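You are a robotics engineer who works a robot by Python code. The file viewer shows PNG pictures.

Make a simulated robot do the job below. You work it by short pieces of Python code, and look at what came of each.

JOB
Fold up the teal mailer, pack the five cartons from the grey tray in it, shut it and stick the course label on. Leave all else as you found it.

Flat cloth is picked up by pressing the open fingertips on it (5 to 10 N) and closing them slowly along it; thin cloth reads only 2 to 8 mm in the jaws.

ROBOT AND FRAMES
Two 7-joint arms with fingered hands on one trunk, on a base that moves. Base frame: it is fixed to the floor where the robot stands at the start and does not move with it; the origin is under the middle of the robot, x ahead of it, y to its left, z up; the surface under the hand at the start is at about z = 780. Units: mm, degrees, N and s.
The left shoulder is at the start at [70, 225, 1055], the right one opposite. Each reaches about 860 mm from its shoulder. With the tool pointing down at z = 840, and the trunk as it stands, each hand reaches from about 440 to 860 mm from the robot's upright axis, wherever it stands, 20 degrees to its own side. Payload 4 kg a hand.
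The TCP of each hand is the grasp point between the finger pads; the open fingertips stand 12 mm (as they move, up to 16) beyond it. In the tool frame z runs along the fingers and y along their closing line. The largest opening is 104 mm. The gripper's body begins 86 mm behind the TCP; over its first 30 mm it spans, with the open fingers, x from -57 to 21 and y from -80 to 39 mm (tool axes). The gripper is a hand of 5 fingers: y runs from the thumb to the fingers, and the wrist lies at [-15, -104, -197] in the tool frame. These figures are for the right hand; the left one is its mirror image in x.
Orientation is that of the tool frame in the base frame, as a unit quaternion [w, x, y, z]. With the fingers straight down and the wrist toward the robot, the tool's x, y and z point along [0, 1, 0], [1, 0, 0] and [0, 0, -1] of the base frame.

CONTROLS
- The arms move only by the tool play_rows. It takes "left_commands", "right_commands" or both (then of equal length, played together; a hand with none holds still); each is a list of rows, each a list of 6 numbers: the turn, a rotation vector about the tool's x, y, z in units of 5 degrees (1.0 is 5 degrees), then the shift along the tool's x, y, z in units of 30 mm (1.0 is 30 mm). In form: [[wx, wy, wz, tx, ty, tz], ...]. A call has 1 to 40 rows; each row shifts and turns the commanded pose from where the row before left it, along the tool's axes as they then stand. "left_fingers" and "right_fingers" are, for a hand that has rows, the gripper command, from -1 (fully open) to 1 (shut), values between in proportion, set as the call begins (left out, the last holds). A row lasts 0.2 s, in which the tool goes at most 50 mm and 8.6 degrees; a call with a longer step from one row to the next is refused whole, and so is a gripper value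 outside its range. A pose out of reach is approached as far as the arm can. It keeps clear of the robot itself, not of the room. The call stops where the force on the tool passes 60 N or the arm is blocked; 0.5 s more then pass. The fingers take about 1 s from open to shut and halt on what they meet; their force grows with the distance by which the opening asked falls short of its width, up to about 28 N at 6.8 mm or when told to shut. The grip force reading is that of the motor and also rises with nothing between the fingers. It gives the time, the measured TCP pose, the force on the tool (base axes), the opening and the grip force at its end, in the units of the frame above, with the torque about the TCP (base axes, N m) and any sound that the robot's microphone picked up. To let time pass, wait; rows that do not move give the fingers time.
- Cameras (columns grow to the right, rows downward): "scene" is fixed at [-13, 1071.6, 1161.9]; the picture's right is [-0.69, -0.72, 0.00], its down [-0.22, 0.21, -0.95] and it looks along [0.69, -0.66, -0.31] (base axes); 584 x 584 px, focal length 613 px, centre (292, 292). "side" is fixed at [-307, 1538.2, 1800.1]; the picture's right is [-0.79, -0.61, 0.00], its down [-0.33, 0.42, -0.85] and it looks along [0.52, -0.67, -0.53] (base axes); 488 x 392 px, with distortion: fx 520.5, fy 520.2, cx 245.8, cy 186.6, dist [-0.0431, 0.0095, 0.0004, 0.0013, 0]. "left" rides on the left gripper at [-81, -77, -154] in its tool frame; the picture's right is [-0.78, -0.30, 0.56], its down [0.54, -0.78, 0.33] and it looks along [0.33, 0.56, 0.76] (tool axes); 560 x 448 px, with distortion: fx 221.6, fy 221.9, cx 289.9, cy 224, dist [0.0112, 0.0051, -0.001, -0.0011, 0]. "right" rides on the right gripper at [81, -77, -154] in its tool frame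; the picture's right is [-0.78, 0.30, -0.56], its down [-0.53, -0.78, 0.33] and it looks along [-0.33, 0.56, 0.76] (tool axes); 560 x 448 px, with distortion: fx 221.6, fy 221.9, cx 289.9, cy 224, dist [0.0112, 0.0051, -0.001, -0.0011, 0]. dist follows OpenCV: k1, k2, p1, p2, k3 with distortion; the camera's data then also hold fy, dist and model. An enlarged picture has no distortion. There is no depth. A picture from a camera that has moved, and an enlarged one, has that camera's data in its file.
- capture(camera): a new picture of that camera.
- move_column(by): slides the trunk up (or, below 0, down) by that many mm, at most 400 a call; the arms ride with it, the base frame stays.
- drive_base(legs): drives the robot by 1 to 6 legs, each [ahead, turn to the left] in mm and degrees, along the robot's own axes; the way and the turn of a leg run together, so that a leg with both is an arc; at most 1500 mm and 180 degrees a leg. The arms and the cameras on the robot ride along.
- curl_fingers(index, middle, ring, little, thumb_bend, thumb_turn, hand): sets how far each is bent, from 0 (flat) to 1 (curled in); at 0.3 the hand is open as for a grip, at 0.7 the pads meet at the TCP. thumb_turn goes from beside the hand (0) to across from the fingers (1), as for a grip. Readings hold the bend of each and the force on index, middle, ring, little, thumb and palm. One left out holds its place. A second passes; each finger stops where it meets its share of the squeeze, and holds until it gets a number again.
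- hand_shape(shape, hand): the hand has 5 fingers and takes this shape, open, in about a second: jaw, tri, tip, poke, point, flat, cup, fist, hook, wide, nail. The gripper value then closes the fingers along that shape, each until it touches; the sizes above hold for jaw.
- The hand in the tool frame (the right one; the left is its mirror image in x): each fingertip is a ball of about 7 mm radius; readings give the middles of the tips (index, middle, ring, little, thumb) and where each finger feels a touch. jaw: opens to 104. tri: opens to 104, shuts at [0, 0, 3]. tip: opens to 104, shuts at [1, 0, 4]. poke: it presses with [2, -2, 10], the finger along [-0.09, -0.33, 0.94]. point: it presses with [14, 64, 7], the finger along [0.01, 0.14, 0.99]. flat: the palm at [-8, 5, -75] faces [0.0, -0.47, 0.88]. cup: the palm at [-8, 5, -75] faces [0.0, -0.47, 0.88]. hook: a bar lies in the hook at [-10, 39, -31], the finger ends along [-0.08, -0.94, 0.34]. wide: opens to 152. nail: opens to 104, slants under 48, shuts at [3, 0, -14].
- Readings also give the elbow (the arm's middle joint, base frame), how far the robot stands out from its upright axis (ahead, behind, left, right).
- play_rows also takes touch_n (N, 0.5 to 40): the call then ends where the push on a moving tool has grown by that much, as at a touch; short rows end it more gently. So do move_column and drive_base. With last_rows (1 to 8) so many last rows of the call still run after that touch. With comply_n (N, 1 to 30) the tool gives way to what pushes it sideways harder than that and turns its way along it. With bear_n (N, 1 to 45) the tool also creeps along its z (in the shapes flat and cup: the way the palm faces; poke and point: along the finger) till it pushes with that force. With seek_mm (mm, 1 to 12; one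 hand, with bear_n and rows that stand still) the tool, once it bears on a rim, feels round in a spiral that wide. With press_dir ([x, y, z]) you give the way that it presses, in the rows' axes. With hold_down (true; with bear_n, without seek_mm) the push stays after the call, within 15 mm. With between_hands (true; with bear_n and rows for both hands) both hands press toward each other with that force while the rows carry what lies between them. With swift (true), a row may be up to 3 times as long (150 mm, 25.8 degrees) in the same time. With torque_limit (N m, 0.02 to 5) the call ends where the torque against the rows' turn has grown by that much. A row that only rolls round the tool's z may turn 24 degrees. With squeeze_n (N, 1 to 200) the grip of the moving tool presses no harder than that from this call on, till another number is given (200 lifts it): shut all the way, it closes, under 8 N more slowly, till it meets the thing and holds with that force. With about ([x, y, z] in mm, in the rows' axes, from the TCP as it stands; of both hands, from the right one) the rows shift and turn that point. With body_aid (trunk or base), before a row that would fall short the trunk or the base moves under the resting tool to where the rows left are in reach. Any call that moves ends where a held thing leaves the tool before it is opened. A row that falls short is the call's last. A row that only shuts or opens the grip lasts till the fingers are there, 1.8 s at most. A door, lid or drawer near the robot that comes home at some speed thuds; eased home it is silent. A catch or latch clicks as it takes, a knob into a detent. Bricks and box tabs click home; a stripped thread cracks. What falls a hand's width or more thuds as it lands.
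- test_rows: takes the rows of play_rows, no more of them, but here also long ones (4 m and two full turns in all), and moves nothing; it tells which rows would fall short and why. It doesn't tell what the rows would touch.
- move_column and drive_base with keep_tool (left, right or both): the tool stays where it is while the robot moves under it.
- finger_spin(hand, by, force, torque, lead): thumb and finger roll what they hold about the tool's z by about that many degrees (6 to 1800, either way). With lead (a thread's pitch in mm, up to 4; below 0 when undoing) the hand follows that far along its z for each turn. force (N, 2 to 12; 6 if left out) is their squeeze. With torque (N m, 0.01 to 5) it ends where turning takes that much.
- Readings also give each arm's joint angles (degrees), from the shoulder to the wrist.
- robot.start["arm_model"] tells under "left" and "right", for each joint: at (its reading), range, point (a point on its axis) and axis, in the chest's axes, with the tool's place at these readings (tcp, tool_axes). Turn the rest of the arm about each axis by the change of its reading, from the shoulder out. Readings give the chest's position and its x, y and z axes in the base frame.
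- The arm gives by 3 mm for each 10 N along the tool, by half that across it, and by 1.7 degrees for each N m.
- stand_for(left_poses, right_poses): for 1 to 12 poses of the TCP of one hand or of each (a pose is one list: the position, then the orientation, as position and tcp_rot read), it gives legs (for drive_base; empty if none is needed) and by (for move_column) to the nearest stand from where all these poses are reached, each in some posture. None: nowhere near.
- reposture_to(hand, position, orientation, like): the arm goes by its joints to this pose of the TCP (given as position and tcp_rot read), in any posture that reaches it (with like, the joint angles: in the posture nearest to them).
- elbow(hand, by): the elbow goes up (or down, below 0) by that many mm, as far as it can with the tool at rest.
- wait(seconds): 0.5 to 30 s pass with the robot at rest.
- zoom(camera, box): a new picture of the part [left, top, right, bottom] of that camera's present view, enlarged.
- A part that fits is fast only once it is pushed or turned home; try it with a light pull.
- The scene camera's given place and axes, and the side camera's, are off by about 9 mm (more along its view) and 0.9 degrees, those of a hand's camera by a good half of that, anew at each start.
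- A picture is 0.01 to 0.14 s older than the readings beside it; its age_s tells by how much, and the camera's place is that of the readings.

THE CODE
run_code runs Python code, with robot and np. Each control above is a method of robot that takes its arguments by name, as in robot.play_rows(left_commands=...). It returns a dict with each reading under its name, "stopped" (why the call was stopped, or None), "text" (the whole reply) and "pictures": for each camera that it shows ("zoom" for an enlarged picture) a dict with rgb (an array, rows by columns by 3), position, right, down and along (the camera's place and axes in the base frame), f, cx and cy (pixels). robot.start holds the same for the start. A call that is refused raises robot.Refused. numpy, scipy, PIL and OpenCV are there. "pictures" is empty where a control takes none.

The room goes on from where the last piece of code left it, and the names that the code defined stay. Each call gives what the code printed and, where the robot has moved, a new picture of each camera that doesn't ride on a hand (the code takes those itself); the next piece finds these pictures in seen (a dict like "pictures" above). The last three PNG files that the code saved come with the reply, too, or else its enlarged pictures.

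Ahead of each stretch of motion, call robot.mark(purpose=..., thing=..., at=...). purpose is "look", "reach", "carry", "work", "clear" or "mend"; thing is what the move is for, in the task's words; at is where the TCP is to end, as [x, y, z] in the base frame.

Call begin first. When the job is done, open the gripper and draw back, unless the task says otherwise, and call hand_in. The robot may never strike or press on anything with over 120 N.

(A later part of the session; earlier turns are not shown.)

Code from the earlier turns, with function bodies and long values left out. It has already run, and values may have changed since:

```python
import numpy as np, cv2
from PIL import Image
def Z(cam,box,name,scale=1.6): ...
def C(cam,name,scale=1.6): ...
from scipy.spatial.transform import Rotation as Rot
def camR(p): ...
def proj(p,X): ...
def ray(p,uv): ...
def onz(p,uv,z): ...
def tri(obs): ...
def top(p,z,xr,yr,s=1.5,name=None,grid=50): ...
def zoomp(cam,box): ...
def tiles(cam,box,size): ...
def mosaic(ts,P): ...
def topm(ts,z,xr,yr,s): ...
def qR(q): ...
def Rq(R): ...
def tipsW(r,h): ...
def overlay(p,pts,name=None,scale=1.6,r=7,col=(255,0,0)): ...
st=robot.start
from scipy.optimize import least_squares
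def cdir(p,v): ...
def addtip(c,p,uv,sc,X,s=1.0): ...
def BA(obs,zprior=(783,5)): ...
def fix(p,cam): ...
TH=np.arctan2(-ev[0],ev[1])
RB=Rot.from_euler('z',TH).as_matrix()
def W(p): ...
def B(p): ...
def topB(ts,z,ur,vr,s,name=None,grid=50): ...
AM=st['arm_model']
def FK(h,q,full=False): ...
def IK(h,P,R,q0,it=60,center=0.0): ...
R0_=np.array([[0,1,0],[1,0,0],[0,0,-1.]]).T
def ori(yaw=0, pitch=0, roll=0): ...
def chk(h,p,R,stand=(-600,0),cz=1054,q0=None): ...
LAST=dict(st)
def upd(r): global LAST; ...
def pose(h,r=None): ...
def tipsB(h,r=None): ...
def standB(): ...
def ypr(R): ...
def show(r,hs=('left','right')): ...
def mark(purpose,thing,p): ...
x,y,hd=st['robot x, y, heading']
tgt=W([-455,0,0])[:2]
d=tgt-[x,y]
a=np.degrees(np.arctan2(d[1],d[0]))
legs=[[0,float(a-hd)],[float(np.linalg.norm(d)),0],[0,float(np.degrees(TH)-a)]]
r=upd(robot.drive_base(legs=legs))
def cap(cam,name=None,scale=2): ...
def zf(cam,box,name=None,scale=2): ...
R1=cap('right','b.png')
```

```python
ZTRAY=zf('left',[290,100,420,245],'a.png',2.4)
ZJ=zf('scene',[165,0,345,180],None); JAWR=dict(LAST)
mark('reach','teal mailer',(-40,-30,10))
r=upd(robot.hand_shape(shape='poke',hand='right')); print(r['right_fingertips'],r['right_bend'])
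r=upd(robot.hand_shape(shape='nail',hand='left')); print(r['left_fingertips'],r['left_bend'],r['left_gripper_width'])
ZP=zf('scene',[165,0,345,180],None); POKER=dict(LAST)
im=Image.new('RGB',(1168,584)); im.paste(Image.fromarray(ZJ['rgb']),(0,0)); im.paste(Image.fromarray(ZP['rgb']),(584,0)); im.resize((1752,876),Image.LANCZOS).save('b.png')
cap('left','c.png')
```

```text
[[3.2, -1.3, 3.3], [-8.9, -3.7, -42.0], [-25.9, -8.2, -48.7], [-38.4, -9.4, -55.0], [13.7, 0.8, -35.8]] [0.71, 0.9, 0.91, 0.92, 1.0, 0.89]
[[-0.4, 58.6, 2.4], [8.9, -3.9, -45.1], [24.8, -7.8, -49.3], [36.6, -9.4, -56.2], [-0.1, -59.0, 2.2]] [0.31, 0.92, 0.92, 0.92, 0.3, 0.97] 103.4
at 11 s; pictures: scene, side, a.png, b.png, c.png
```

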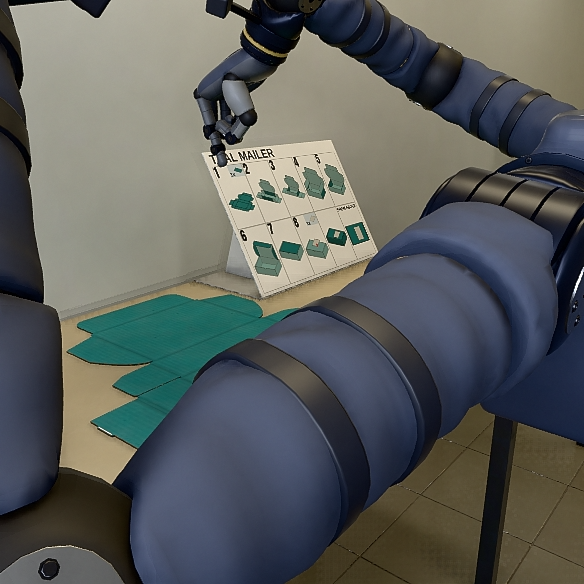

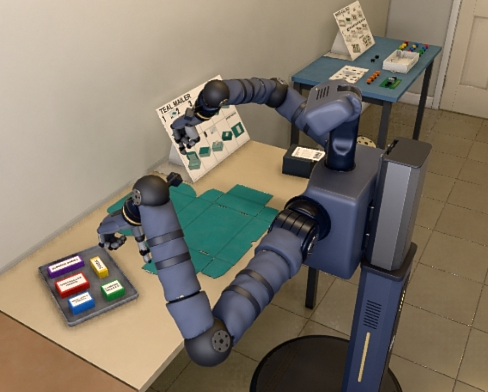

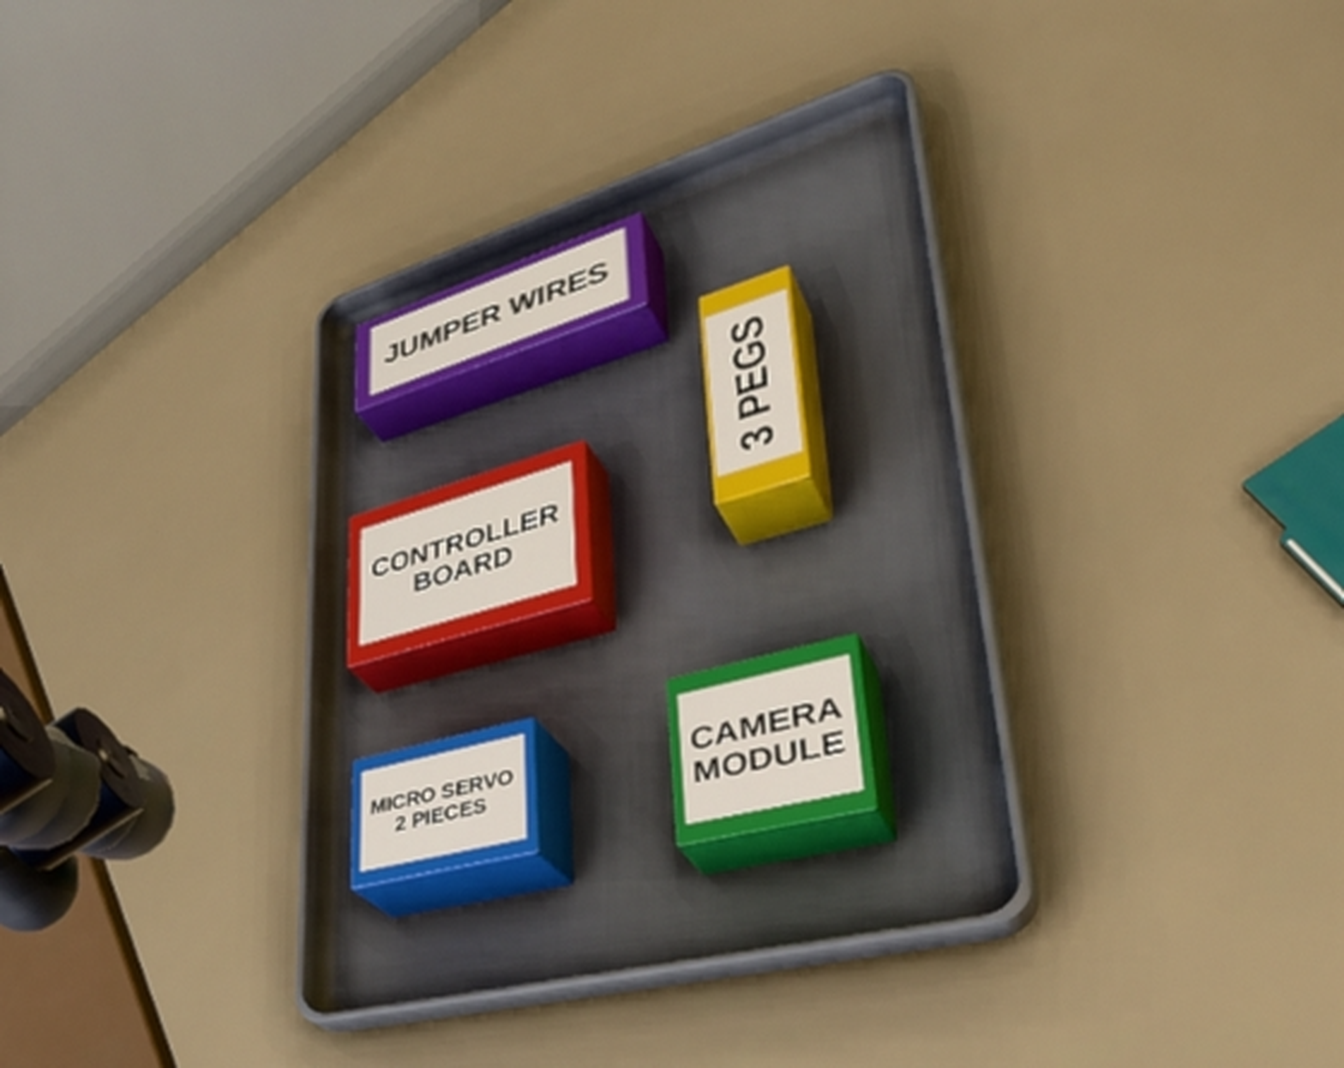

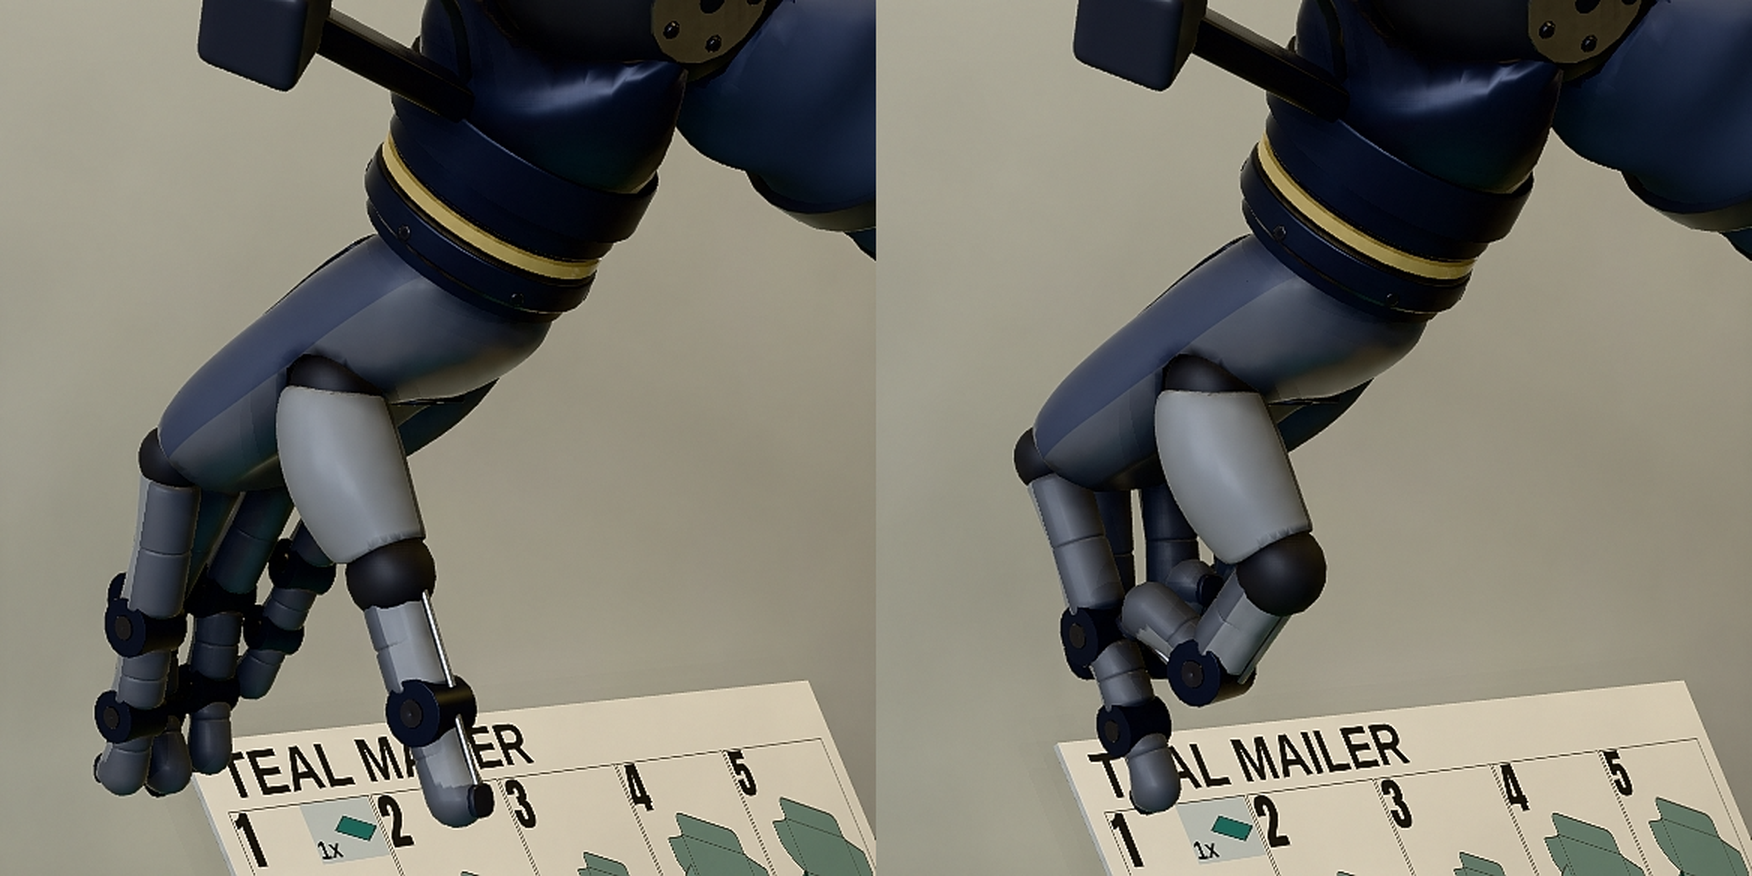

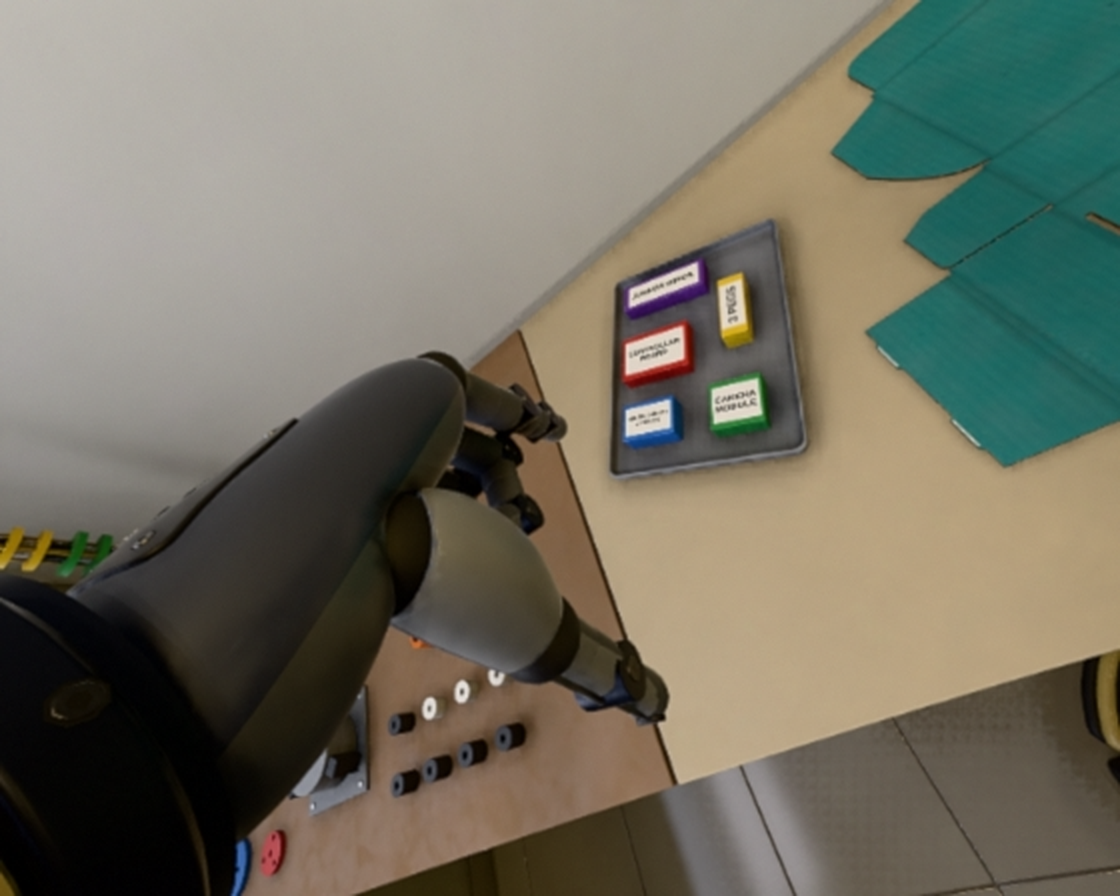

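```python
from scipy.spatial.transform import Slerp
def chest():
    return B(LAST['chest position']), RB.T@np.array(LAST['chest axes']).T
def ikB(h,p,R,q0=None,center=0.3):
    c,Rc=chest(); q,e,a,pts=IK(h,Rc.T@(np.asarray(p,float)-c),Rc.T@R,LAST[h+'_joint angles'] if q0 is None else q0,center=center)
    return q,e,a,pts@Rc.T+c
def fkB(h,q):
    c,Rc=chest(); P,R,pts,_=FK(h,q,True); return Rc@P+c,Rc@R,pts@Rc.T+c
def interp(p0,R0,wps,step=40,ang=7.5):
    out=[]
    for w in wps:
        p1,R1=np.asarray(w[0],float),w[1]; s=w[2] if len(w)>2 else step
        rv=Rot.from_matrix(R0.T@R1).as_rotvec()
        n=max(1,int(np.ceil(max(np.linalg.norm(p1-p0)/s,np.degrees(np.linalg.norm(rv))/ang)-1e-6)))
        for i in range(1,n+1): out.append((p0+(p1-p0)*i/n,R0@Rot.from_rotvec(rv*i/n).as_matrix()))
        p0,R0=p1,R1
    return out
def torows(p0,R0,ps):
    rows=[]
    for p,R in ps:
        rows.append([float(x) for x in np.r_[np.degrees(Rot.from_matrix(R0.T@R).as_rotvec())/5,R0.T@(p-p0)/30]]); p0,R0=p,R
    return rows
def resample(p0,R0,ps,n):
    al=[(p0,R0)]+ps; m=len(ps); out=[]
    for i in range(1,n+1):
        t=i*m/n; k=min(int(t),m-1); f=t-k; (pa,Ra),(pb,Rb)=al[k],al[k+1]
        out.append((pa+(pb-pa)*f,Ra@Rot.from_rotvec(Rot.from_matrix(Ra.T@Rb).as_rotvec()*f).as_matrix()))
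    return out
def plan(left=None,right=None,step=40,ang=7.5,start=None):
    P={}; S={}
    for h,w in (('left',left),('right',right)):
        if w is not None: S[h]=(start or {}).get(h) or pose(h); P[h]=interp(*S[h],w,step,ang)
    n=max(len(x) for x in P.values())
    return {h+'_commands':torows(*S[h],x if len(x)==n else resample(*S[h],x,n)) for h,x in P.items()}
def test(left=None,right=None,**k):
    a=plan(left,right,**k); print('rows',len(list(a.values())[0]),robot.test_rows(**a)['text'])
def go(left=None,right=None,step=40,ang=7.5,start=None,still=0,quiet=False,**kw):
    a=plan(left,right,step,ang,start)
    for k in a: a[k]=a[k]+[[0]*6]*still
    r=upd(robot.play_rows(**a,**kw))
    if not quiet: show(r,[k.split('_')[0] for k in a])
    return r
def repo(h,p,R,like):
    r=upd(robot.reposture_to(hand=h,position=[float(x) for x in W(p)],orientation=Rq(RB@R),like=[float(x) for x in like])); show(r,[h]); return r
def gv(w): return float(np.clip(1-2*w/104,-1,1))
def simpath(h,wps,q0=None,every=2):
    q=np.array(LAST[h+'_joint angles'] if q0 is None else q0,float); p0,R0,_=fkB(h,q)
    ps=interp(p0,R0,wps)
    for i,(p,R) in enumerate(ps):
        q,e,a,pts=ikB(h,p,R,q,center=0.02)
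        if i%every==0 or i==len(ps)-1 or e>2: print('  ',p.round(),q.round(),'err',round(e,1),round(a,1),'el',pts[3].round())
    return q
qr,e,a,pts=ikB('right',(-35,-35,90),ori(60,20),[33,45,-50,130,50,-51,7]); print(qr,e,a,pts[3])
q0=np.array(LAST['right_joint angles'])
for t in np.linspace(0,1,8):
    p,R,pts=fkB('right',q0+(qr-q0)*t); print(p.round(),R[:,2].round(2).tolist(),pts[3].round())
wl=[((60,330,230),ori(0,0)),((270,140,70),ori(10,-8))]
simpath('left',wl); test(left=wl); test(right=[((-35,-35,90),ori(60,20))]); simpath('right',[((-35,-35,90),ori(60,20))])
```

```text
[ 43.9  49.1 -46.2 135.6  60.9 -57.7  13.3] 0.027915742888477216 0.007691223407876261 [-210.3 -453.2  121.5]
[ 54.  57. 297.] [0.0, 0.0, -1.0] [ -76. -254.  399.]
[-38. 132. 272.] [-0.49, 0.49, -0.72] [ -65. -286.  347.]
[-106.  161.  337.] [-0.68, 0.73, -0.01] [ -66. -316.  294.]
[-89. 141. 420.] [-0.31, 0.71, 0.64] [ -78. -347.  245.]
[ -7.  93. 438.] [0.39, 0.56, 0.73] [-101. -376.  200.]
[ 68.  45. 357.] [0.87, 0.45, 0.21] [-132. -403.  164.]
[ 64.   6. 217.] [0.76, 0.39, -0.51] [-170. -429.  137.]
[-35. -35.  90.] [0.17, 0.3, -0.94] [-210. -453.  122.]
   [-59. 446. 263.] [  6.  84.  37. 118.  88. -98.  24.] err 0.0 0.0 el [-370.  564.  253.]
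   [-11. 400. 250.] [ -0. 100.  27. 118.  92. -77.  33.] err 0.0 0.0 el [-370.  559.  342.]
   [ 36. 353. 237.] [-14. 116.  29. 115.  95. -61.  40.] err 0.0 0.0 el [-334.  528.  420.]
   [ 83. 309. 212.] [-27. 128.  34. 110.  95. -53.  49.] err 0.0 0.0 el [-276.  490.  455.]
   [130. 267. 177.] [-40. 138.  39. 102.  93. -50.  56.] err 0.0 0.0 el [-212.  449.  458.]
   [177. 224. 141.] [-56. 144.  52.  91.  89. -55.  60.] err 0.0 0.0 el [-150.  419.  419.]
   [200. 203. 123.] [-63. 144.  58.  89.  84. -56.  62.] err 10.4 2.8 el [-135.  418.  392.]
   [223. 182. 106.] [-63. 144.  55.  89.  82. -49.  66.] err 32.0 7.9 el [-135.  418.  391.]
   [247. 161.  88.] [-63. 144.  53.  90.  80. -43.  70.] err 56.4 12.5 el [-135.  419.  390.]
   [270. 140.  70.] [-63. 144.  51.  91.  78. -38.  74.] err 83.6 16.6 el [-135.  419.  389.]
rows 15 left hand would fall short: row 13, 14, 15 (row 13: joint 1, 2 at its end (1 is at the shoulder); short by 34.0 mm and 1.0 degrees; another posture of the arm reaches the last pose; with body_aid the robot looks for a place from which the rows are in reach)
left fingertips at the last pose, as now bent (base frame): [[901.0, 705.0, 840.0], [846.0, 697.0, 896.0], [838.0, 712.0, 900.0], [834.0, 723.0, 907.0], [790.0, 671.0, 857.0]]
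rows 9 every row is in reach
right fingertips at the last pose, as now bent (base frame): [[564.0, 482.0, 867.0], [567.0, 457.0, 912.0], [580.0, 446.0, 918.0], [590.0, 439.0, 924.0], [554.0, 466.0, 907.0]]
   [ 44.  47. 274.] [ 110.   16.  -78.  102. -105.   95. -102.] err 0.0 0.0 el [ -79. -287.  392.]
   [ 24.  26. 228.] [ 107.   27.  -82.  117. -110.   82. -106.] err 0.0 0.0 el [ -90. -346.  366.]
   [  4.   6. 182.] [ 101.   38.  -85.  128. -118.   68. -114.] err 0.0 0.0 el [-111. -400.  327.]
   [-15. -15. 136.] [  93.   49.  -88.  134. -124.   52. -127.] err 0.0 0.0 el [-147. -449.  287.]
   [-35. -35.  90.] [  87.   59.  -95.  136. -124.   33. -146.] err 0.0 0.0 el [-188. -484.  264.]
at 11 s; pictures: scene, side
```

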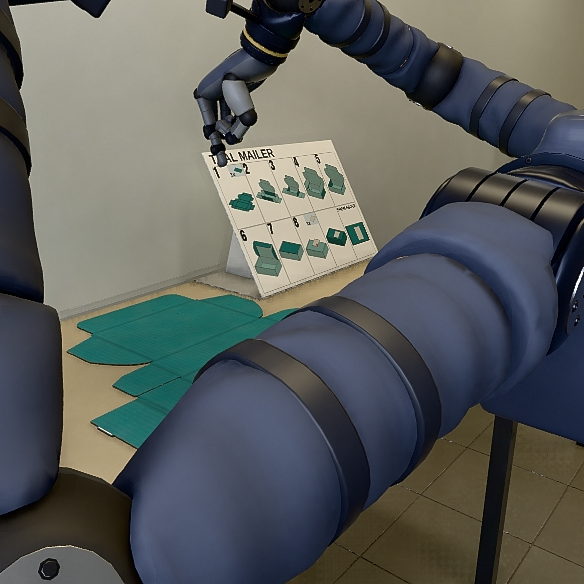

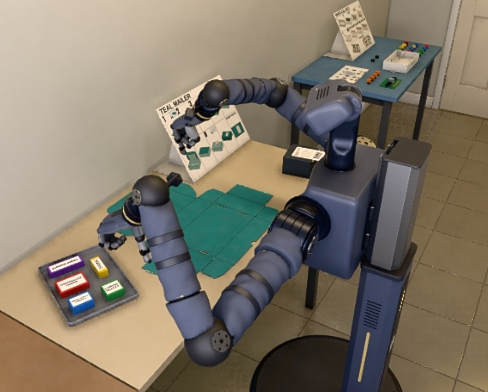

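```python
def ikel(h,p,R,q0,elz):
    # posture with the elbow at height elz (table frame)
    c,Rc=chest(); P=Rc.T@(np.asarray(p,float)-c); Rt=Rc.T@R; rg=np.array(AM[h]['range'])
    def f(q):
        a,b,pts,_=FK(h,q,True); return np.r_[a-P,200*Rot.from_matrix(Rt@b.T).as_rotvec(),0.05*((Rc@pts[3]+c)[2]-elz)]
    s=least_squares(f,np.clip(q0,rg[:,0]+4,rg[:,1]-4),bounds=(rg[:,0]+3,rg[:,1]-3)); return s.x,np.linalg.norm(s.fun[:6]),fkB(h,s.x)[2][3]
PH=(-35,-35,70); RH=ori(60,20)
qr,e,el=ikel('right',PH,RH,[44,49,-46,135,60,-57,13],225); print(qr,e,el)
PL=(272,138,70); RL=ori(10,-8)
ql,e,el=ikel('left',PL,RL,[65,9,-37,53,30,-80,22],230); print(ql,e,el)
mark('reach','teal mailer base',PH); r=repo('right',PH,RH,qr)
mark('reach','teal mailer lid edge',PL); r=repo('left',PL,RL,ql)
cap('left','a.png');cap('right','b.png')
```

```text
[ 74.1  58.3 -85.1 135.   53.8 -36.4  29.3] 1.011313464217598e-12 [-194.  -483.5  225. ]
[ 80.6  14.5 -67.7  54.5  50.1 -80.   45.7] 3.88493660080615e-12 [-64.6 303.3 230. ]
t 15.6 stopped: None | stand [-450.8    8.7    0.6] cz 1055.0
  right p [-35.5 -34.9  69.3] ypr [59.6 20.1  0.4] F [-0.1 -0.3 -0.4] w 0.0 ff [0.1, 0.0, 0.0, 0.1, 0.0, 0.0] q [ 72.  58. -83. 135.  54. -37.  29.] el [-191. -485.  216.]
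t 19.2 stopped: None | stand [-450.8    8.7    0.6] cz 1056.6
  left p [271.7 138.3  70. ] ypr [10.1 -8.   0.2] F [-1.2 -0.1 -0.2] w 104.0 ff [0.1, 0.0, 0.0, 0.0, 0.1, 0.1] q [ 79.  14. -65.  55.  48. -81.  45.] el [-66. 301. 226.]
at 19 s; pictures: scene, side, a.png, b.png
```

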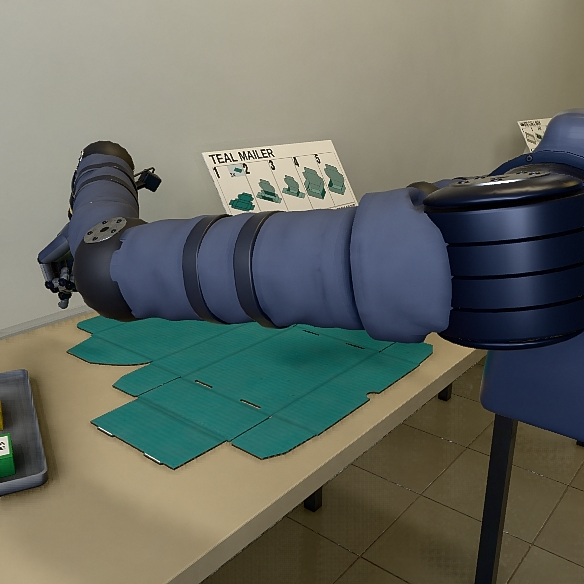

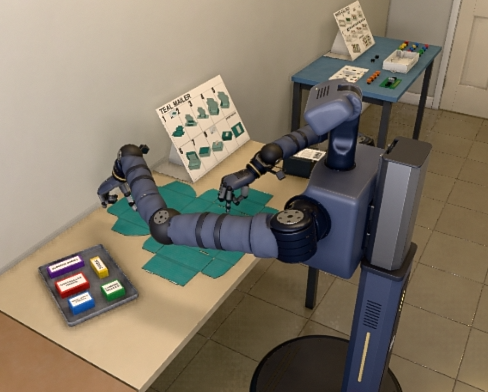

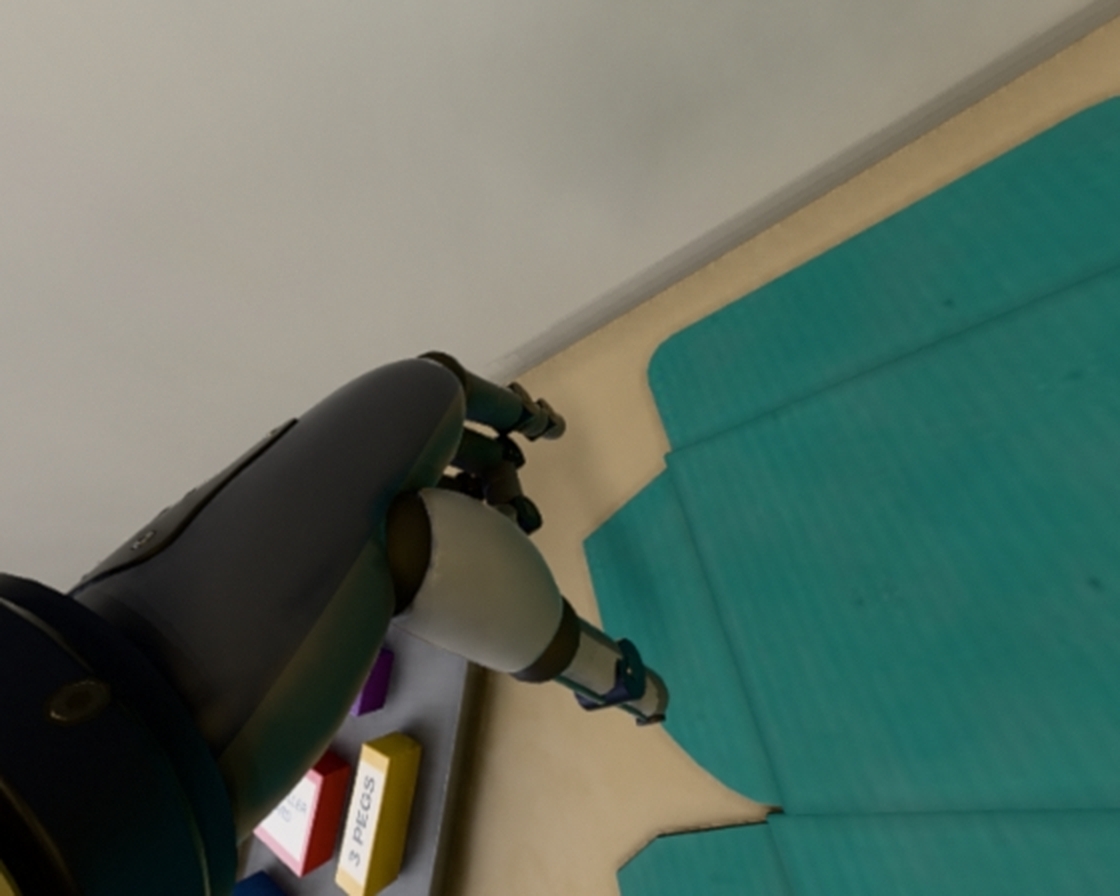

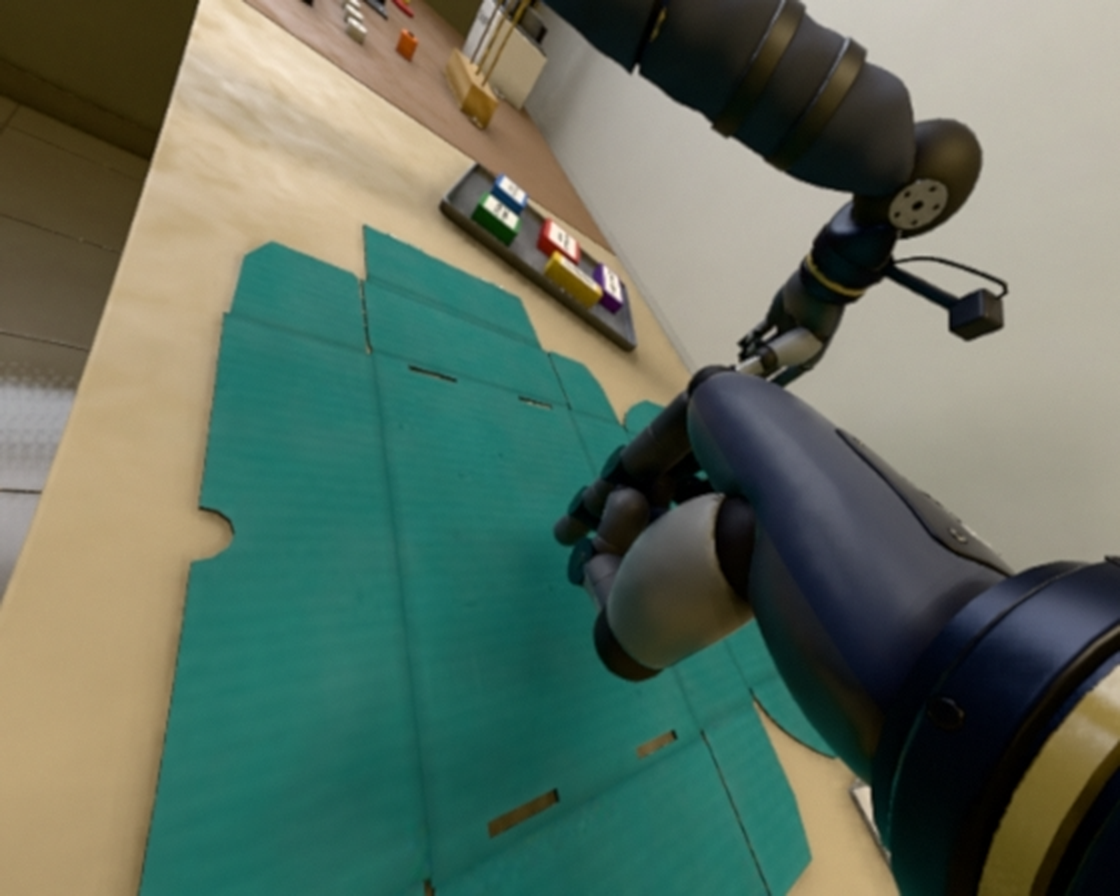

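```python
mark('reach','teal mailer',(283,140,22))
r=go(left=[((283,140,22),RL)],right=[((-35,-35,17),RH)],step=15,left_fingers=gv(44))
print(r['left_fingertips'],r['left_bend'],tipsB('left'))
mark('work','hold teal mailer base down',(-35,-35,12))
r=upd(robot.play_rows(right_commands=[[0]*6]*5,bear_n=12,hold_down=True)); show(r); print(tipsB('right')[0])
zf('scene',[20,240,120,340],'a.png',1.6); zf('left',[220,170,380,330],'b.png');zf('side',[85,170,150,225],'c.png')
```

```text
t 21.2 stopped: None | stand [-450.8    8.7    0.6] cz 1056.6
  left p [283.9 138.4  22.7] ypr [10.1 -7.9 -0.3] F [-0.2  0.   0.7] w 42.9 ff [0.1, 0.0, 0.0, 0.0, 0.1, 0.1] q [ 76.  12. -65.  49.  46. -75.  44.] el [-64. 293. 206.]
  right p [-34.1 -35.   16.3] ypr [60.5 19.9 -0.3] F [1.2 0.2 0.1] w 0.0 ff [0.0, 0.0, 0.1, 0.1, 0.0, 0.0] q [ 64.  57. -85. 132.  44. -33.  28.] el [-198. -480.  192.]
  > left joints allow a turn about the tool's z of: [60.0, -40.0]
  > right joints allow a turn about the tool's z of: [90.0, -10.0]
[[-0.9, 28.8, -13.8], [8.4, -3.4, -47.2], [24.9, -7.4, -55.8], [35.9, -8.1, -62.5], [-1.1, -30.6, -14.7]] [0.62, 0.93, 0.95, 0.96, 0.4, 1.0] [[314.  142.9  32.4]
 [285.5 147.5  69.9]
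 [279.8 163.3  78.9]
 [278.1 174.2  85.6]
 [256.3 132.4  41.5]]
t 22.4 stopped: None | stand [-450.8    8.7    0.6] cz 1055.9
  left p [282.5 139.6  22.6] ypr [10.1 -7.9 -0.3] F [-0.3  0.1  0.1] w 42.9 ff [0.1, 0.0, 0.0, 0.0, 0.1, 0.0] q [ 76.  12. -65.  49.  46. -75.  44.] el [-64. 293. 206.]
  right p [-34.6 -33.7  11.2] ypr [60.7 20.5 -0.3] F [-0.6 -1.4 11. ] w 0.0 ff [10.7, 0.0, 0.0, 0.0, 0.0, 0.0] q [ 63.  57. -85. 131.  43. -32.  28.] el [-200. -479.  190.]
  > left_mean force: [-0.1, 0.06, 0.22]
  > right_mean force: [-0.69, -1.02, 8.27]
  > right_touch: [[5.1, 3.6, 11.0], -, -, -, -]
  > right joints allow a turn about the tool's z of: [90.0, -10.0]
[-35.1 -30.5   8.9]
at 22 s; pictures: scene, side, a.png, b.png, c.png
```

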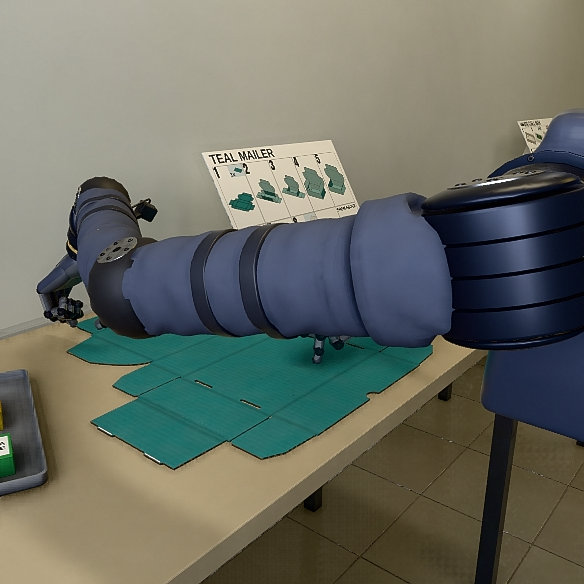

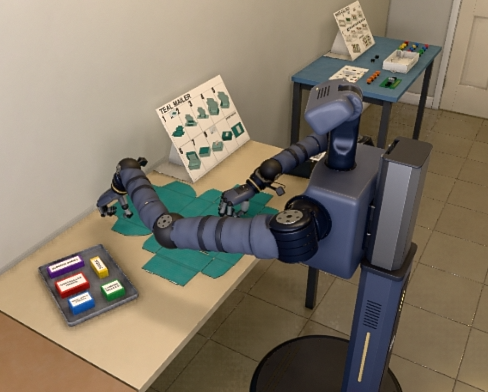

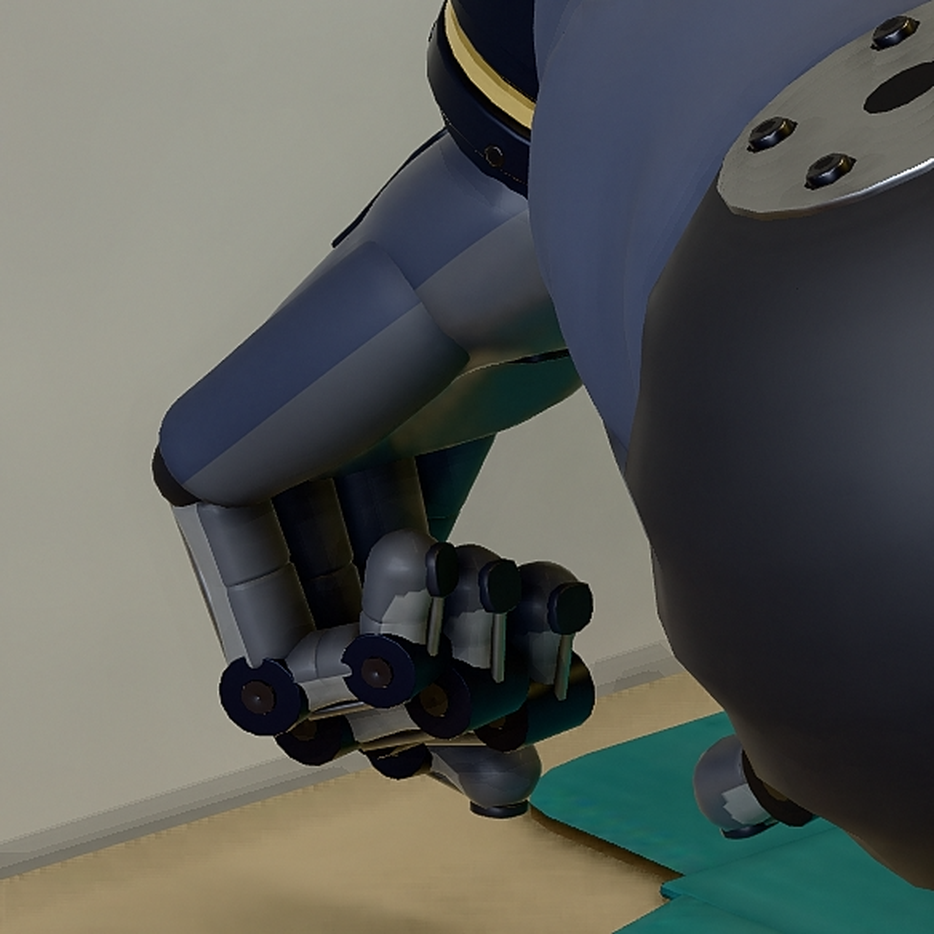

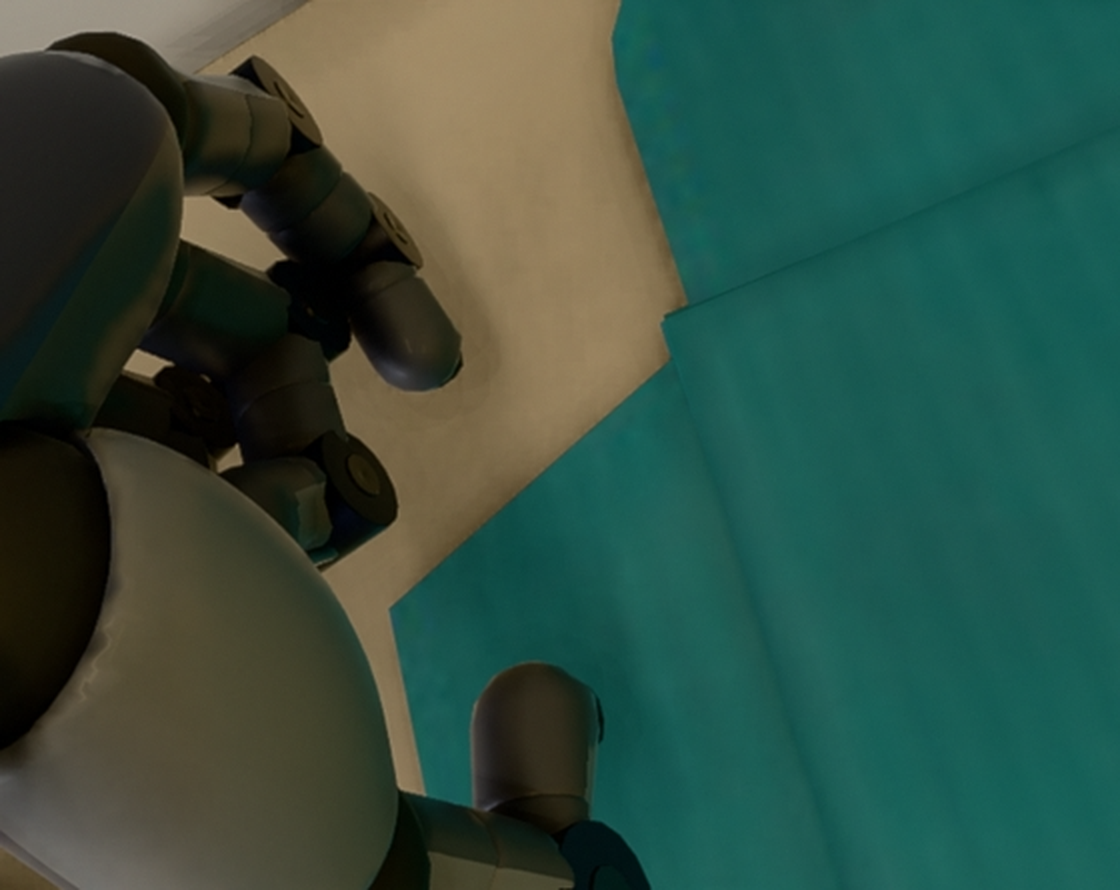

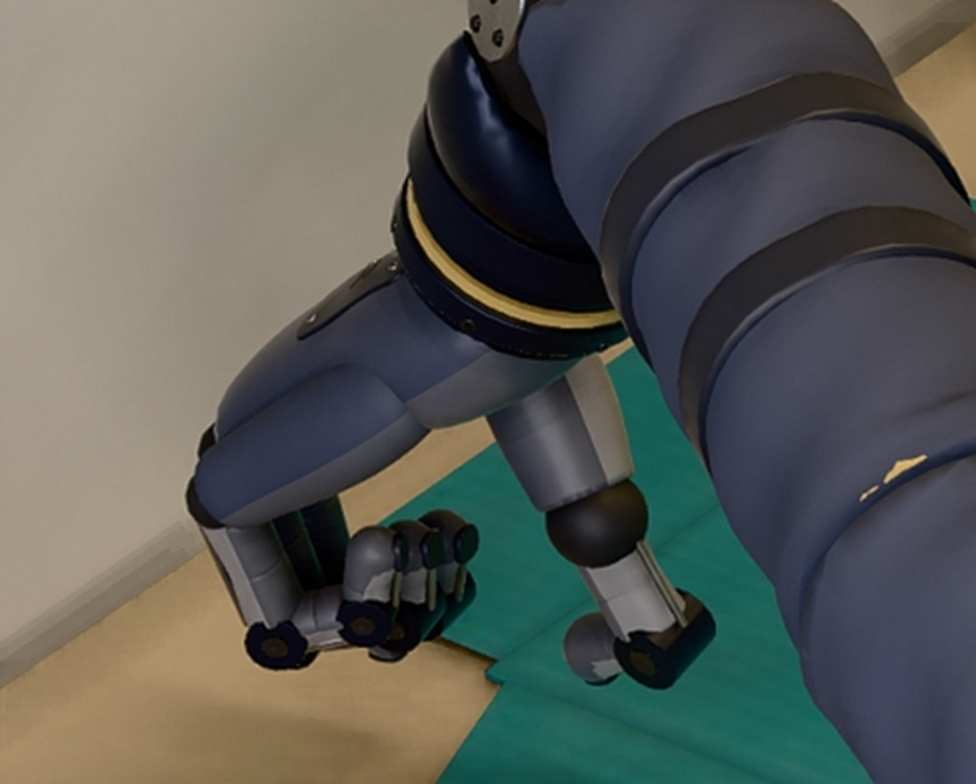

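```python
p,R=pose('left')
mark('reach','teal mailer lid edge',p+[-5,-1,-24])
r=go(left=[(p+[-5,-1,-17],R,9),(p+[-5,-1,-29],R,2)],touch_n=2.0)
print(tipsB('left')[[0,4]],r['left_fingertips'][0])
zf('scene',[45,290,125,360],'a.png',1.6); zf('left',[240,190,340,270],'b.png')
```

```text
t 25.1 stopped: stopped in row 8 (left hand): the force on the tool changed by as much as was asked; the commanded pose now lies on the row's line, as far along as the tool got | stand [-450.8    8.7    0.6] cz 1055.9
  left p [279.2 138.7  -2.2] ypr [10.1 -7.8 -0.4] F [-0.3  0.3  2.4] w 43.1 ff [1.6, 0.0, 0.0, 0.0, 0.0, 0.1] q [ 73.  13. -65.  50.  44. -73.  45.] el [-70. 290. 191.]
  > left_touch: [[-5.4, 25.0, -6.3], -, -, -, -]
  > right_touch: [[4.7, 4.0, 11.9], -, -, -, -]
  > left joints allow a turn about the tool's z of: [60.0, -40.0]
  > stopped in row 8 (left hand): the force on the tool changed by as much as was asked; the commanded pose now lies on the row's line, as far along as the tool got
[[309.3 143.3   7.5]
 [251.5 132.8  16.5]] [-0.9, 28.8, -13.8]
at 25 s; pictures: scene, side, a.png, b.png
```

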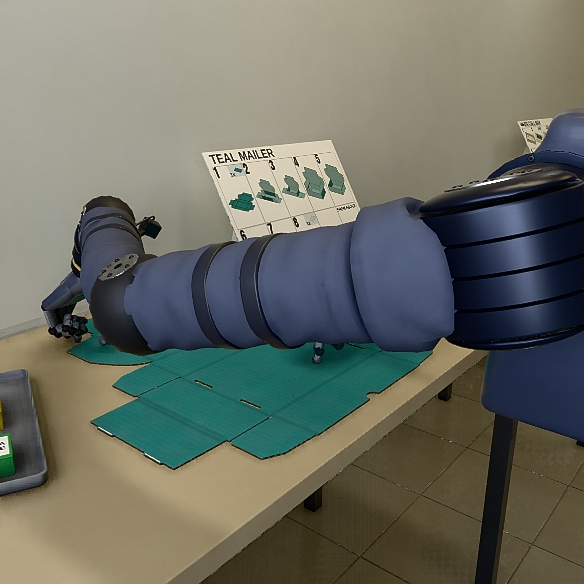

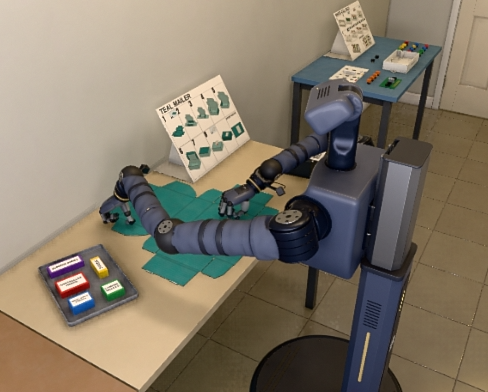

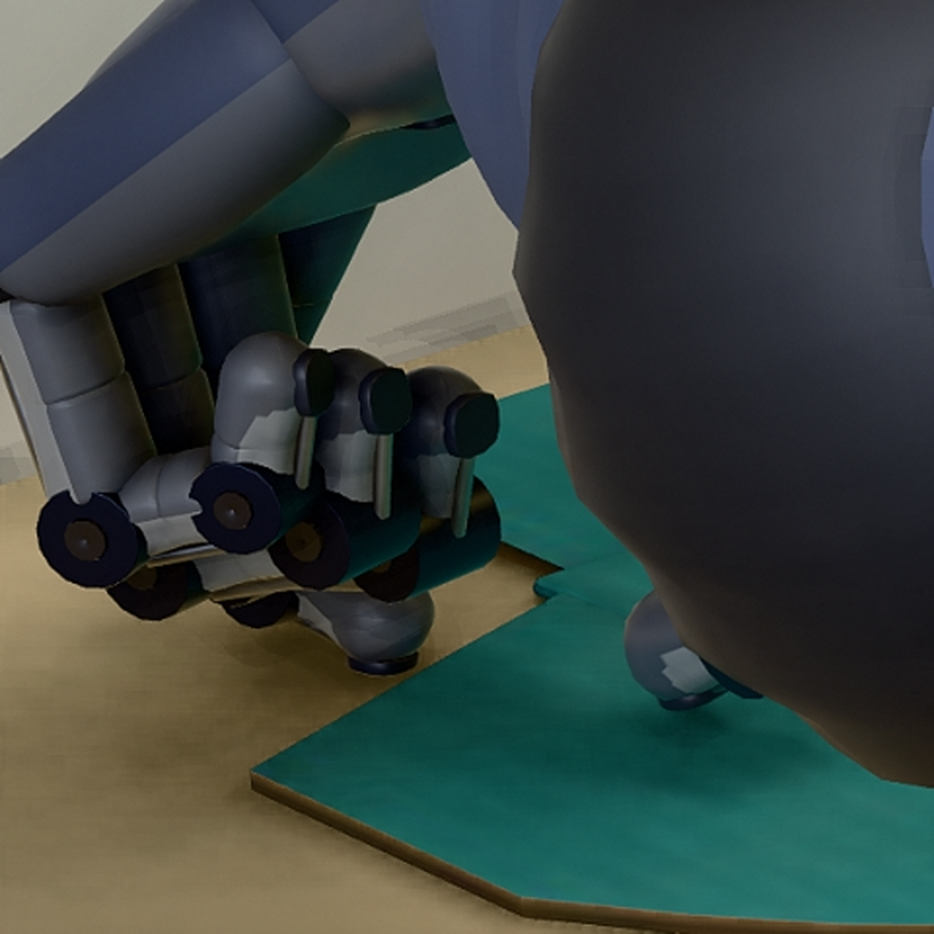

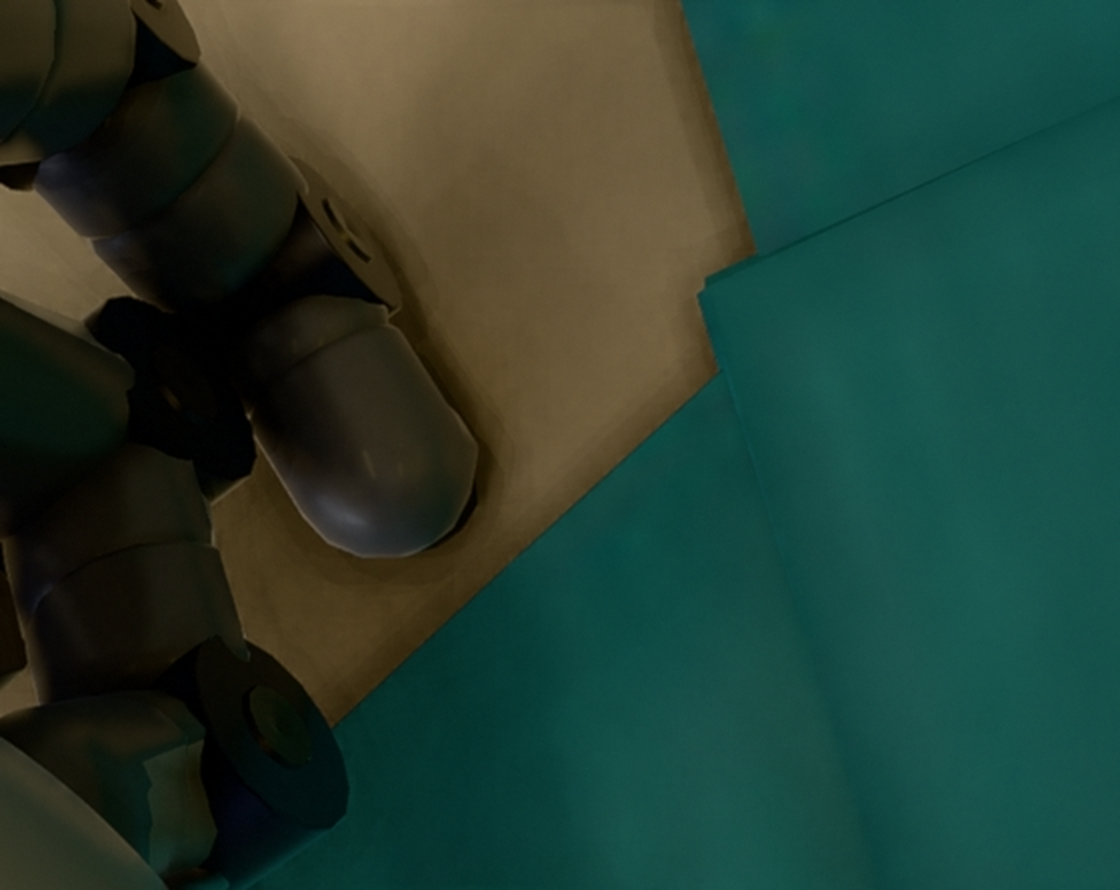

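```python
p,R=pose('left'); dn=np.array([-0.96,-0.28,0])
mark('work','fold teal mailer back wall',p+dn*16)
r=go(left=[(p+dn*16,R,2)],touch_n=4.5)
print(tipsB('left')[[0,4]],r['left_fingertips'][0])
zf('scene',[45,290,125,360],'a.png',1.6); zf('left',[240,190,340,270],'b.png')
```

```text
t 27.0 stopped: stopped in row 7 (left hand): the force on the tool changed by as much as was asked; the commanded pose now lies on the row's line, as far along as the tool got | stand [-450.7    8.7    0.6] cz 1055.9
  left p [269.9 136.1  -1.8] ypr [10.1 -7.4 -0.3] F [ 3.2 -0.1  1.2] w 44.5 ff [3.9, 0.0, 0.0, 0.0, 0.0, 0.0] q [ 72.  14. -65.  55.  43. -75.  47.] el [-73. 298. 186.]
  > left_touch: [[-2.5, 27.5, -7.5], -, -, -, -]
  > right_touch: [[4.7, 4.2, 11.3], -, -, -, -]
  > left joints allow a turn about the tool's z of: [60.0, -40.0]
  > stopped in row 7 (left hand): the force on the tool changed by as much as was asked; the commanded pose now lies on the row's line, as far along as the tool got
[[301.5 140.    8.2]
 [242.1 130.1  16.7]] [-1.8, 30.2, -14.0]
at 27 s; pictures: scene, side, a.png, b.png
```

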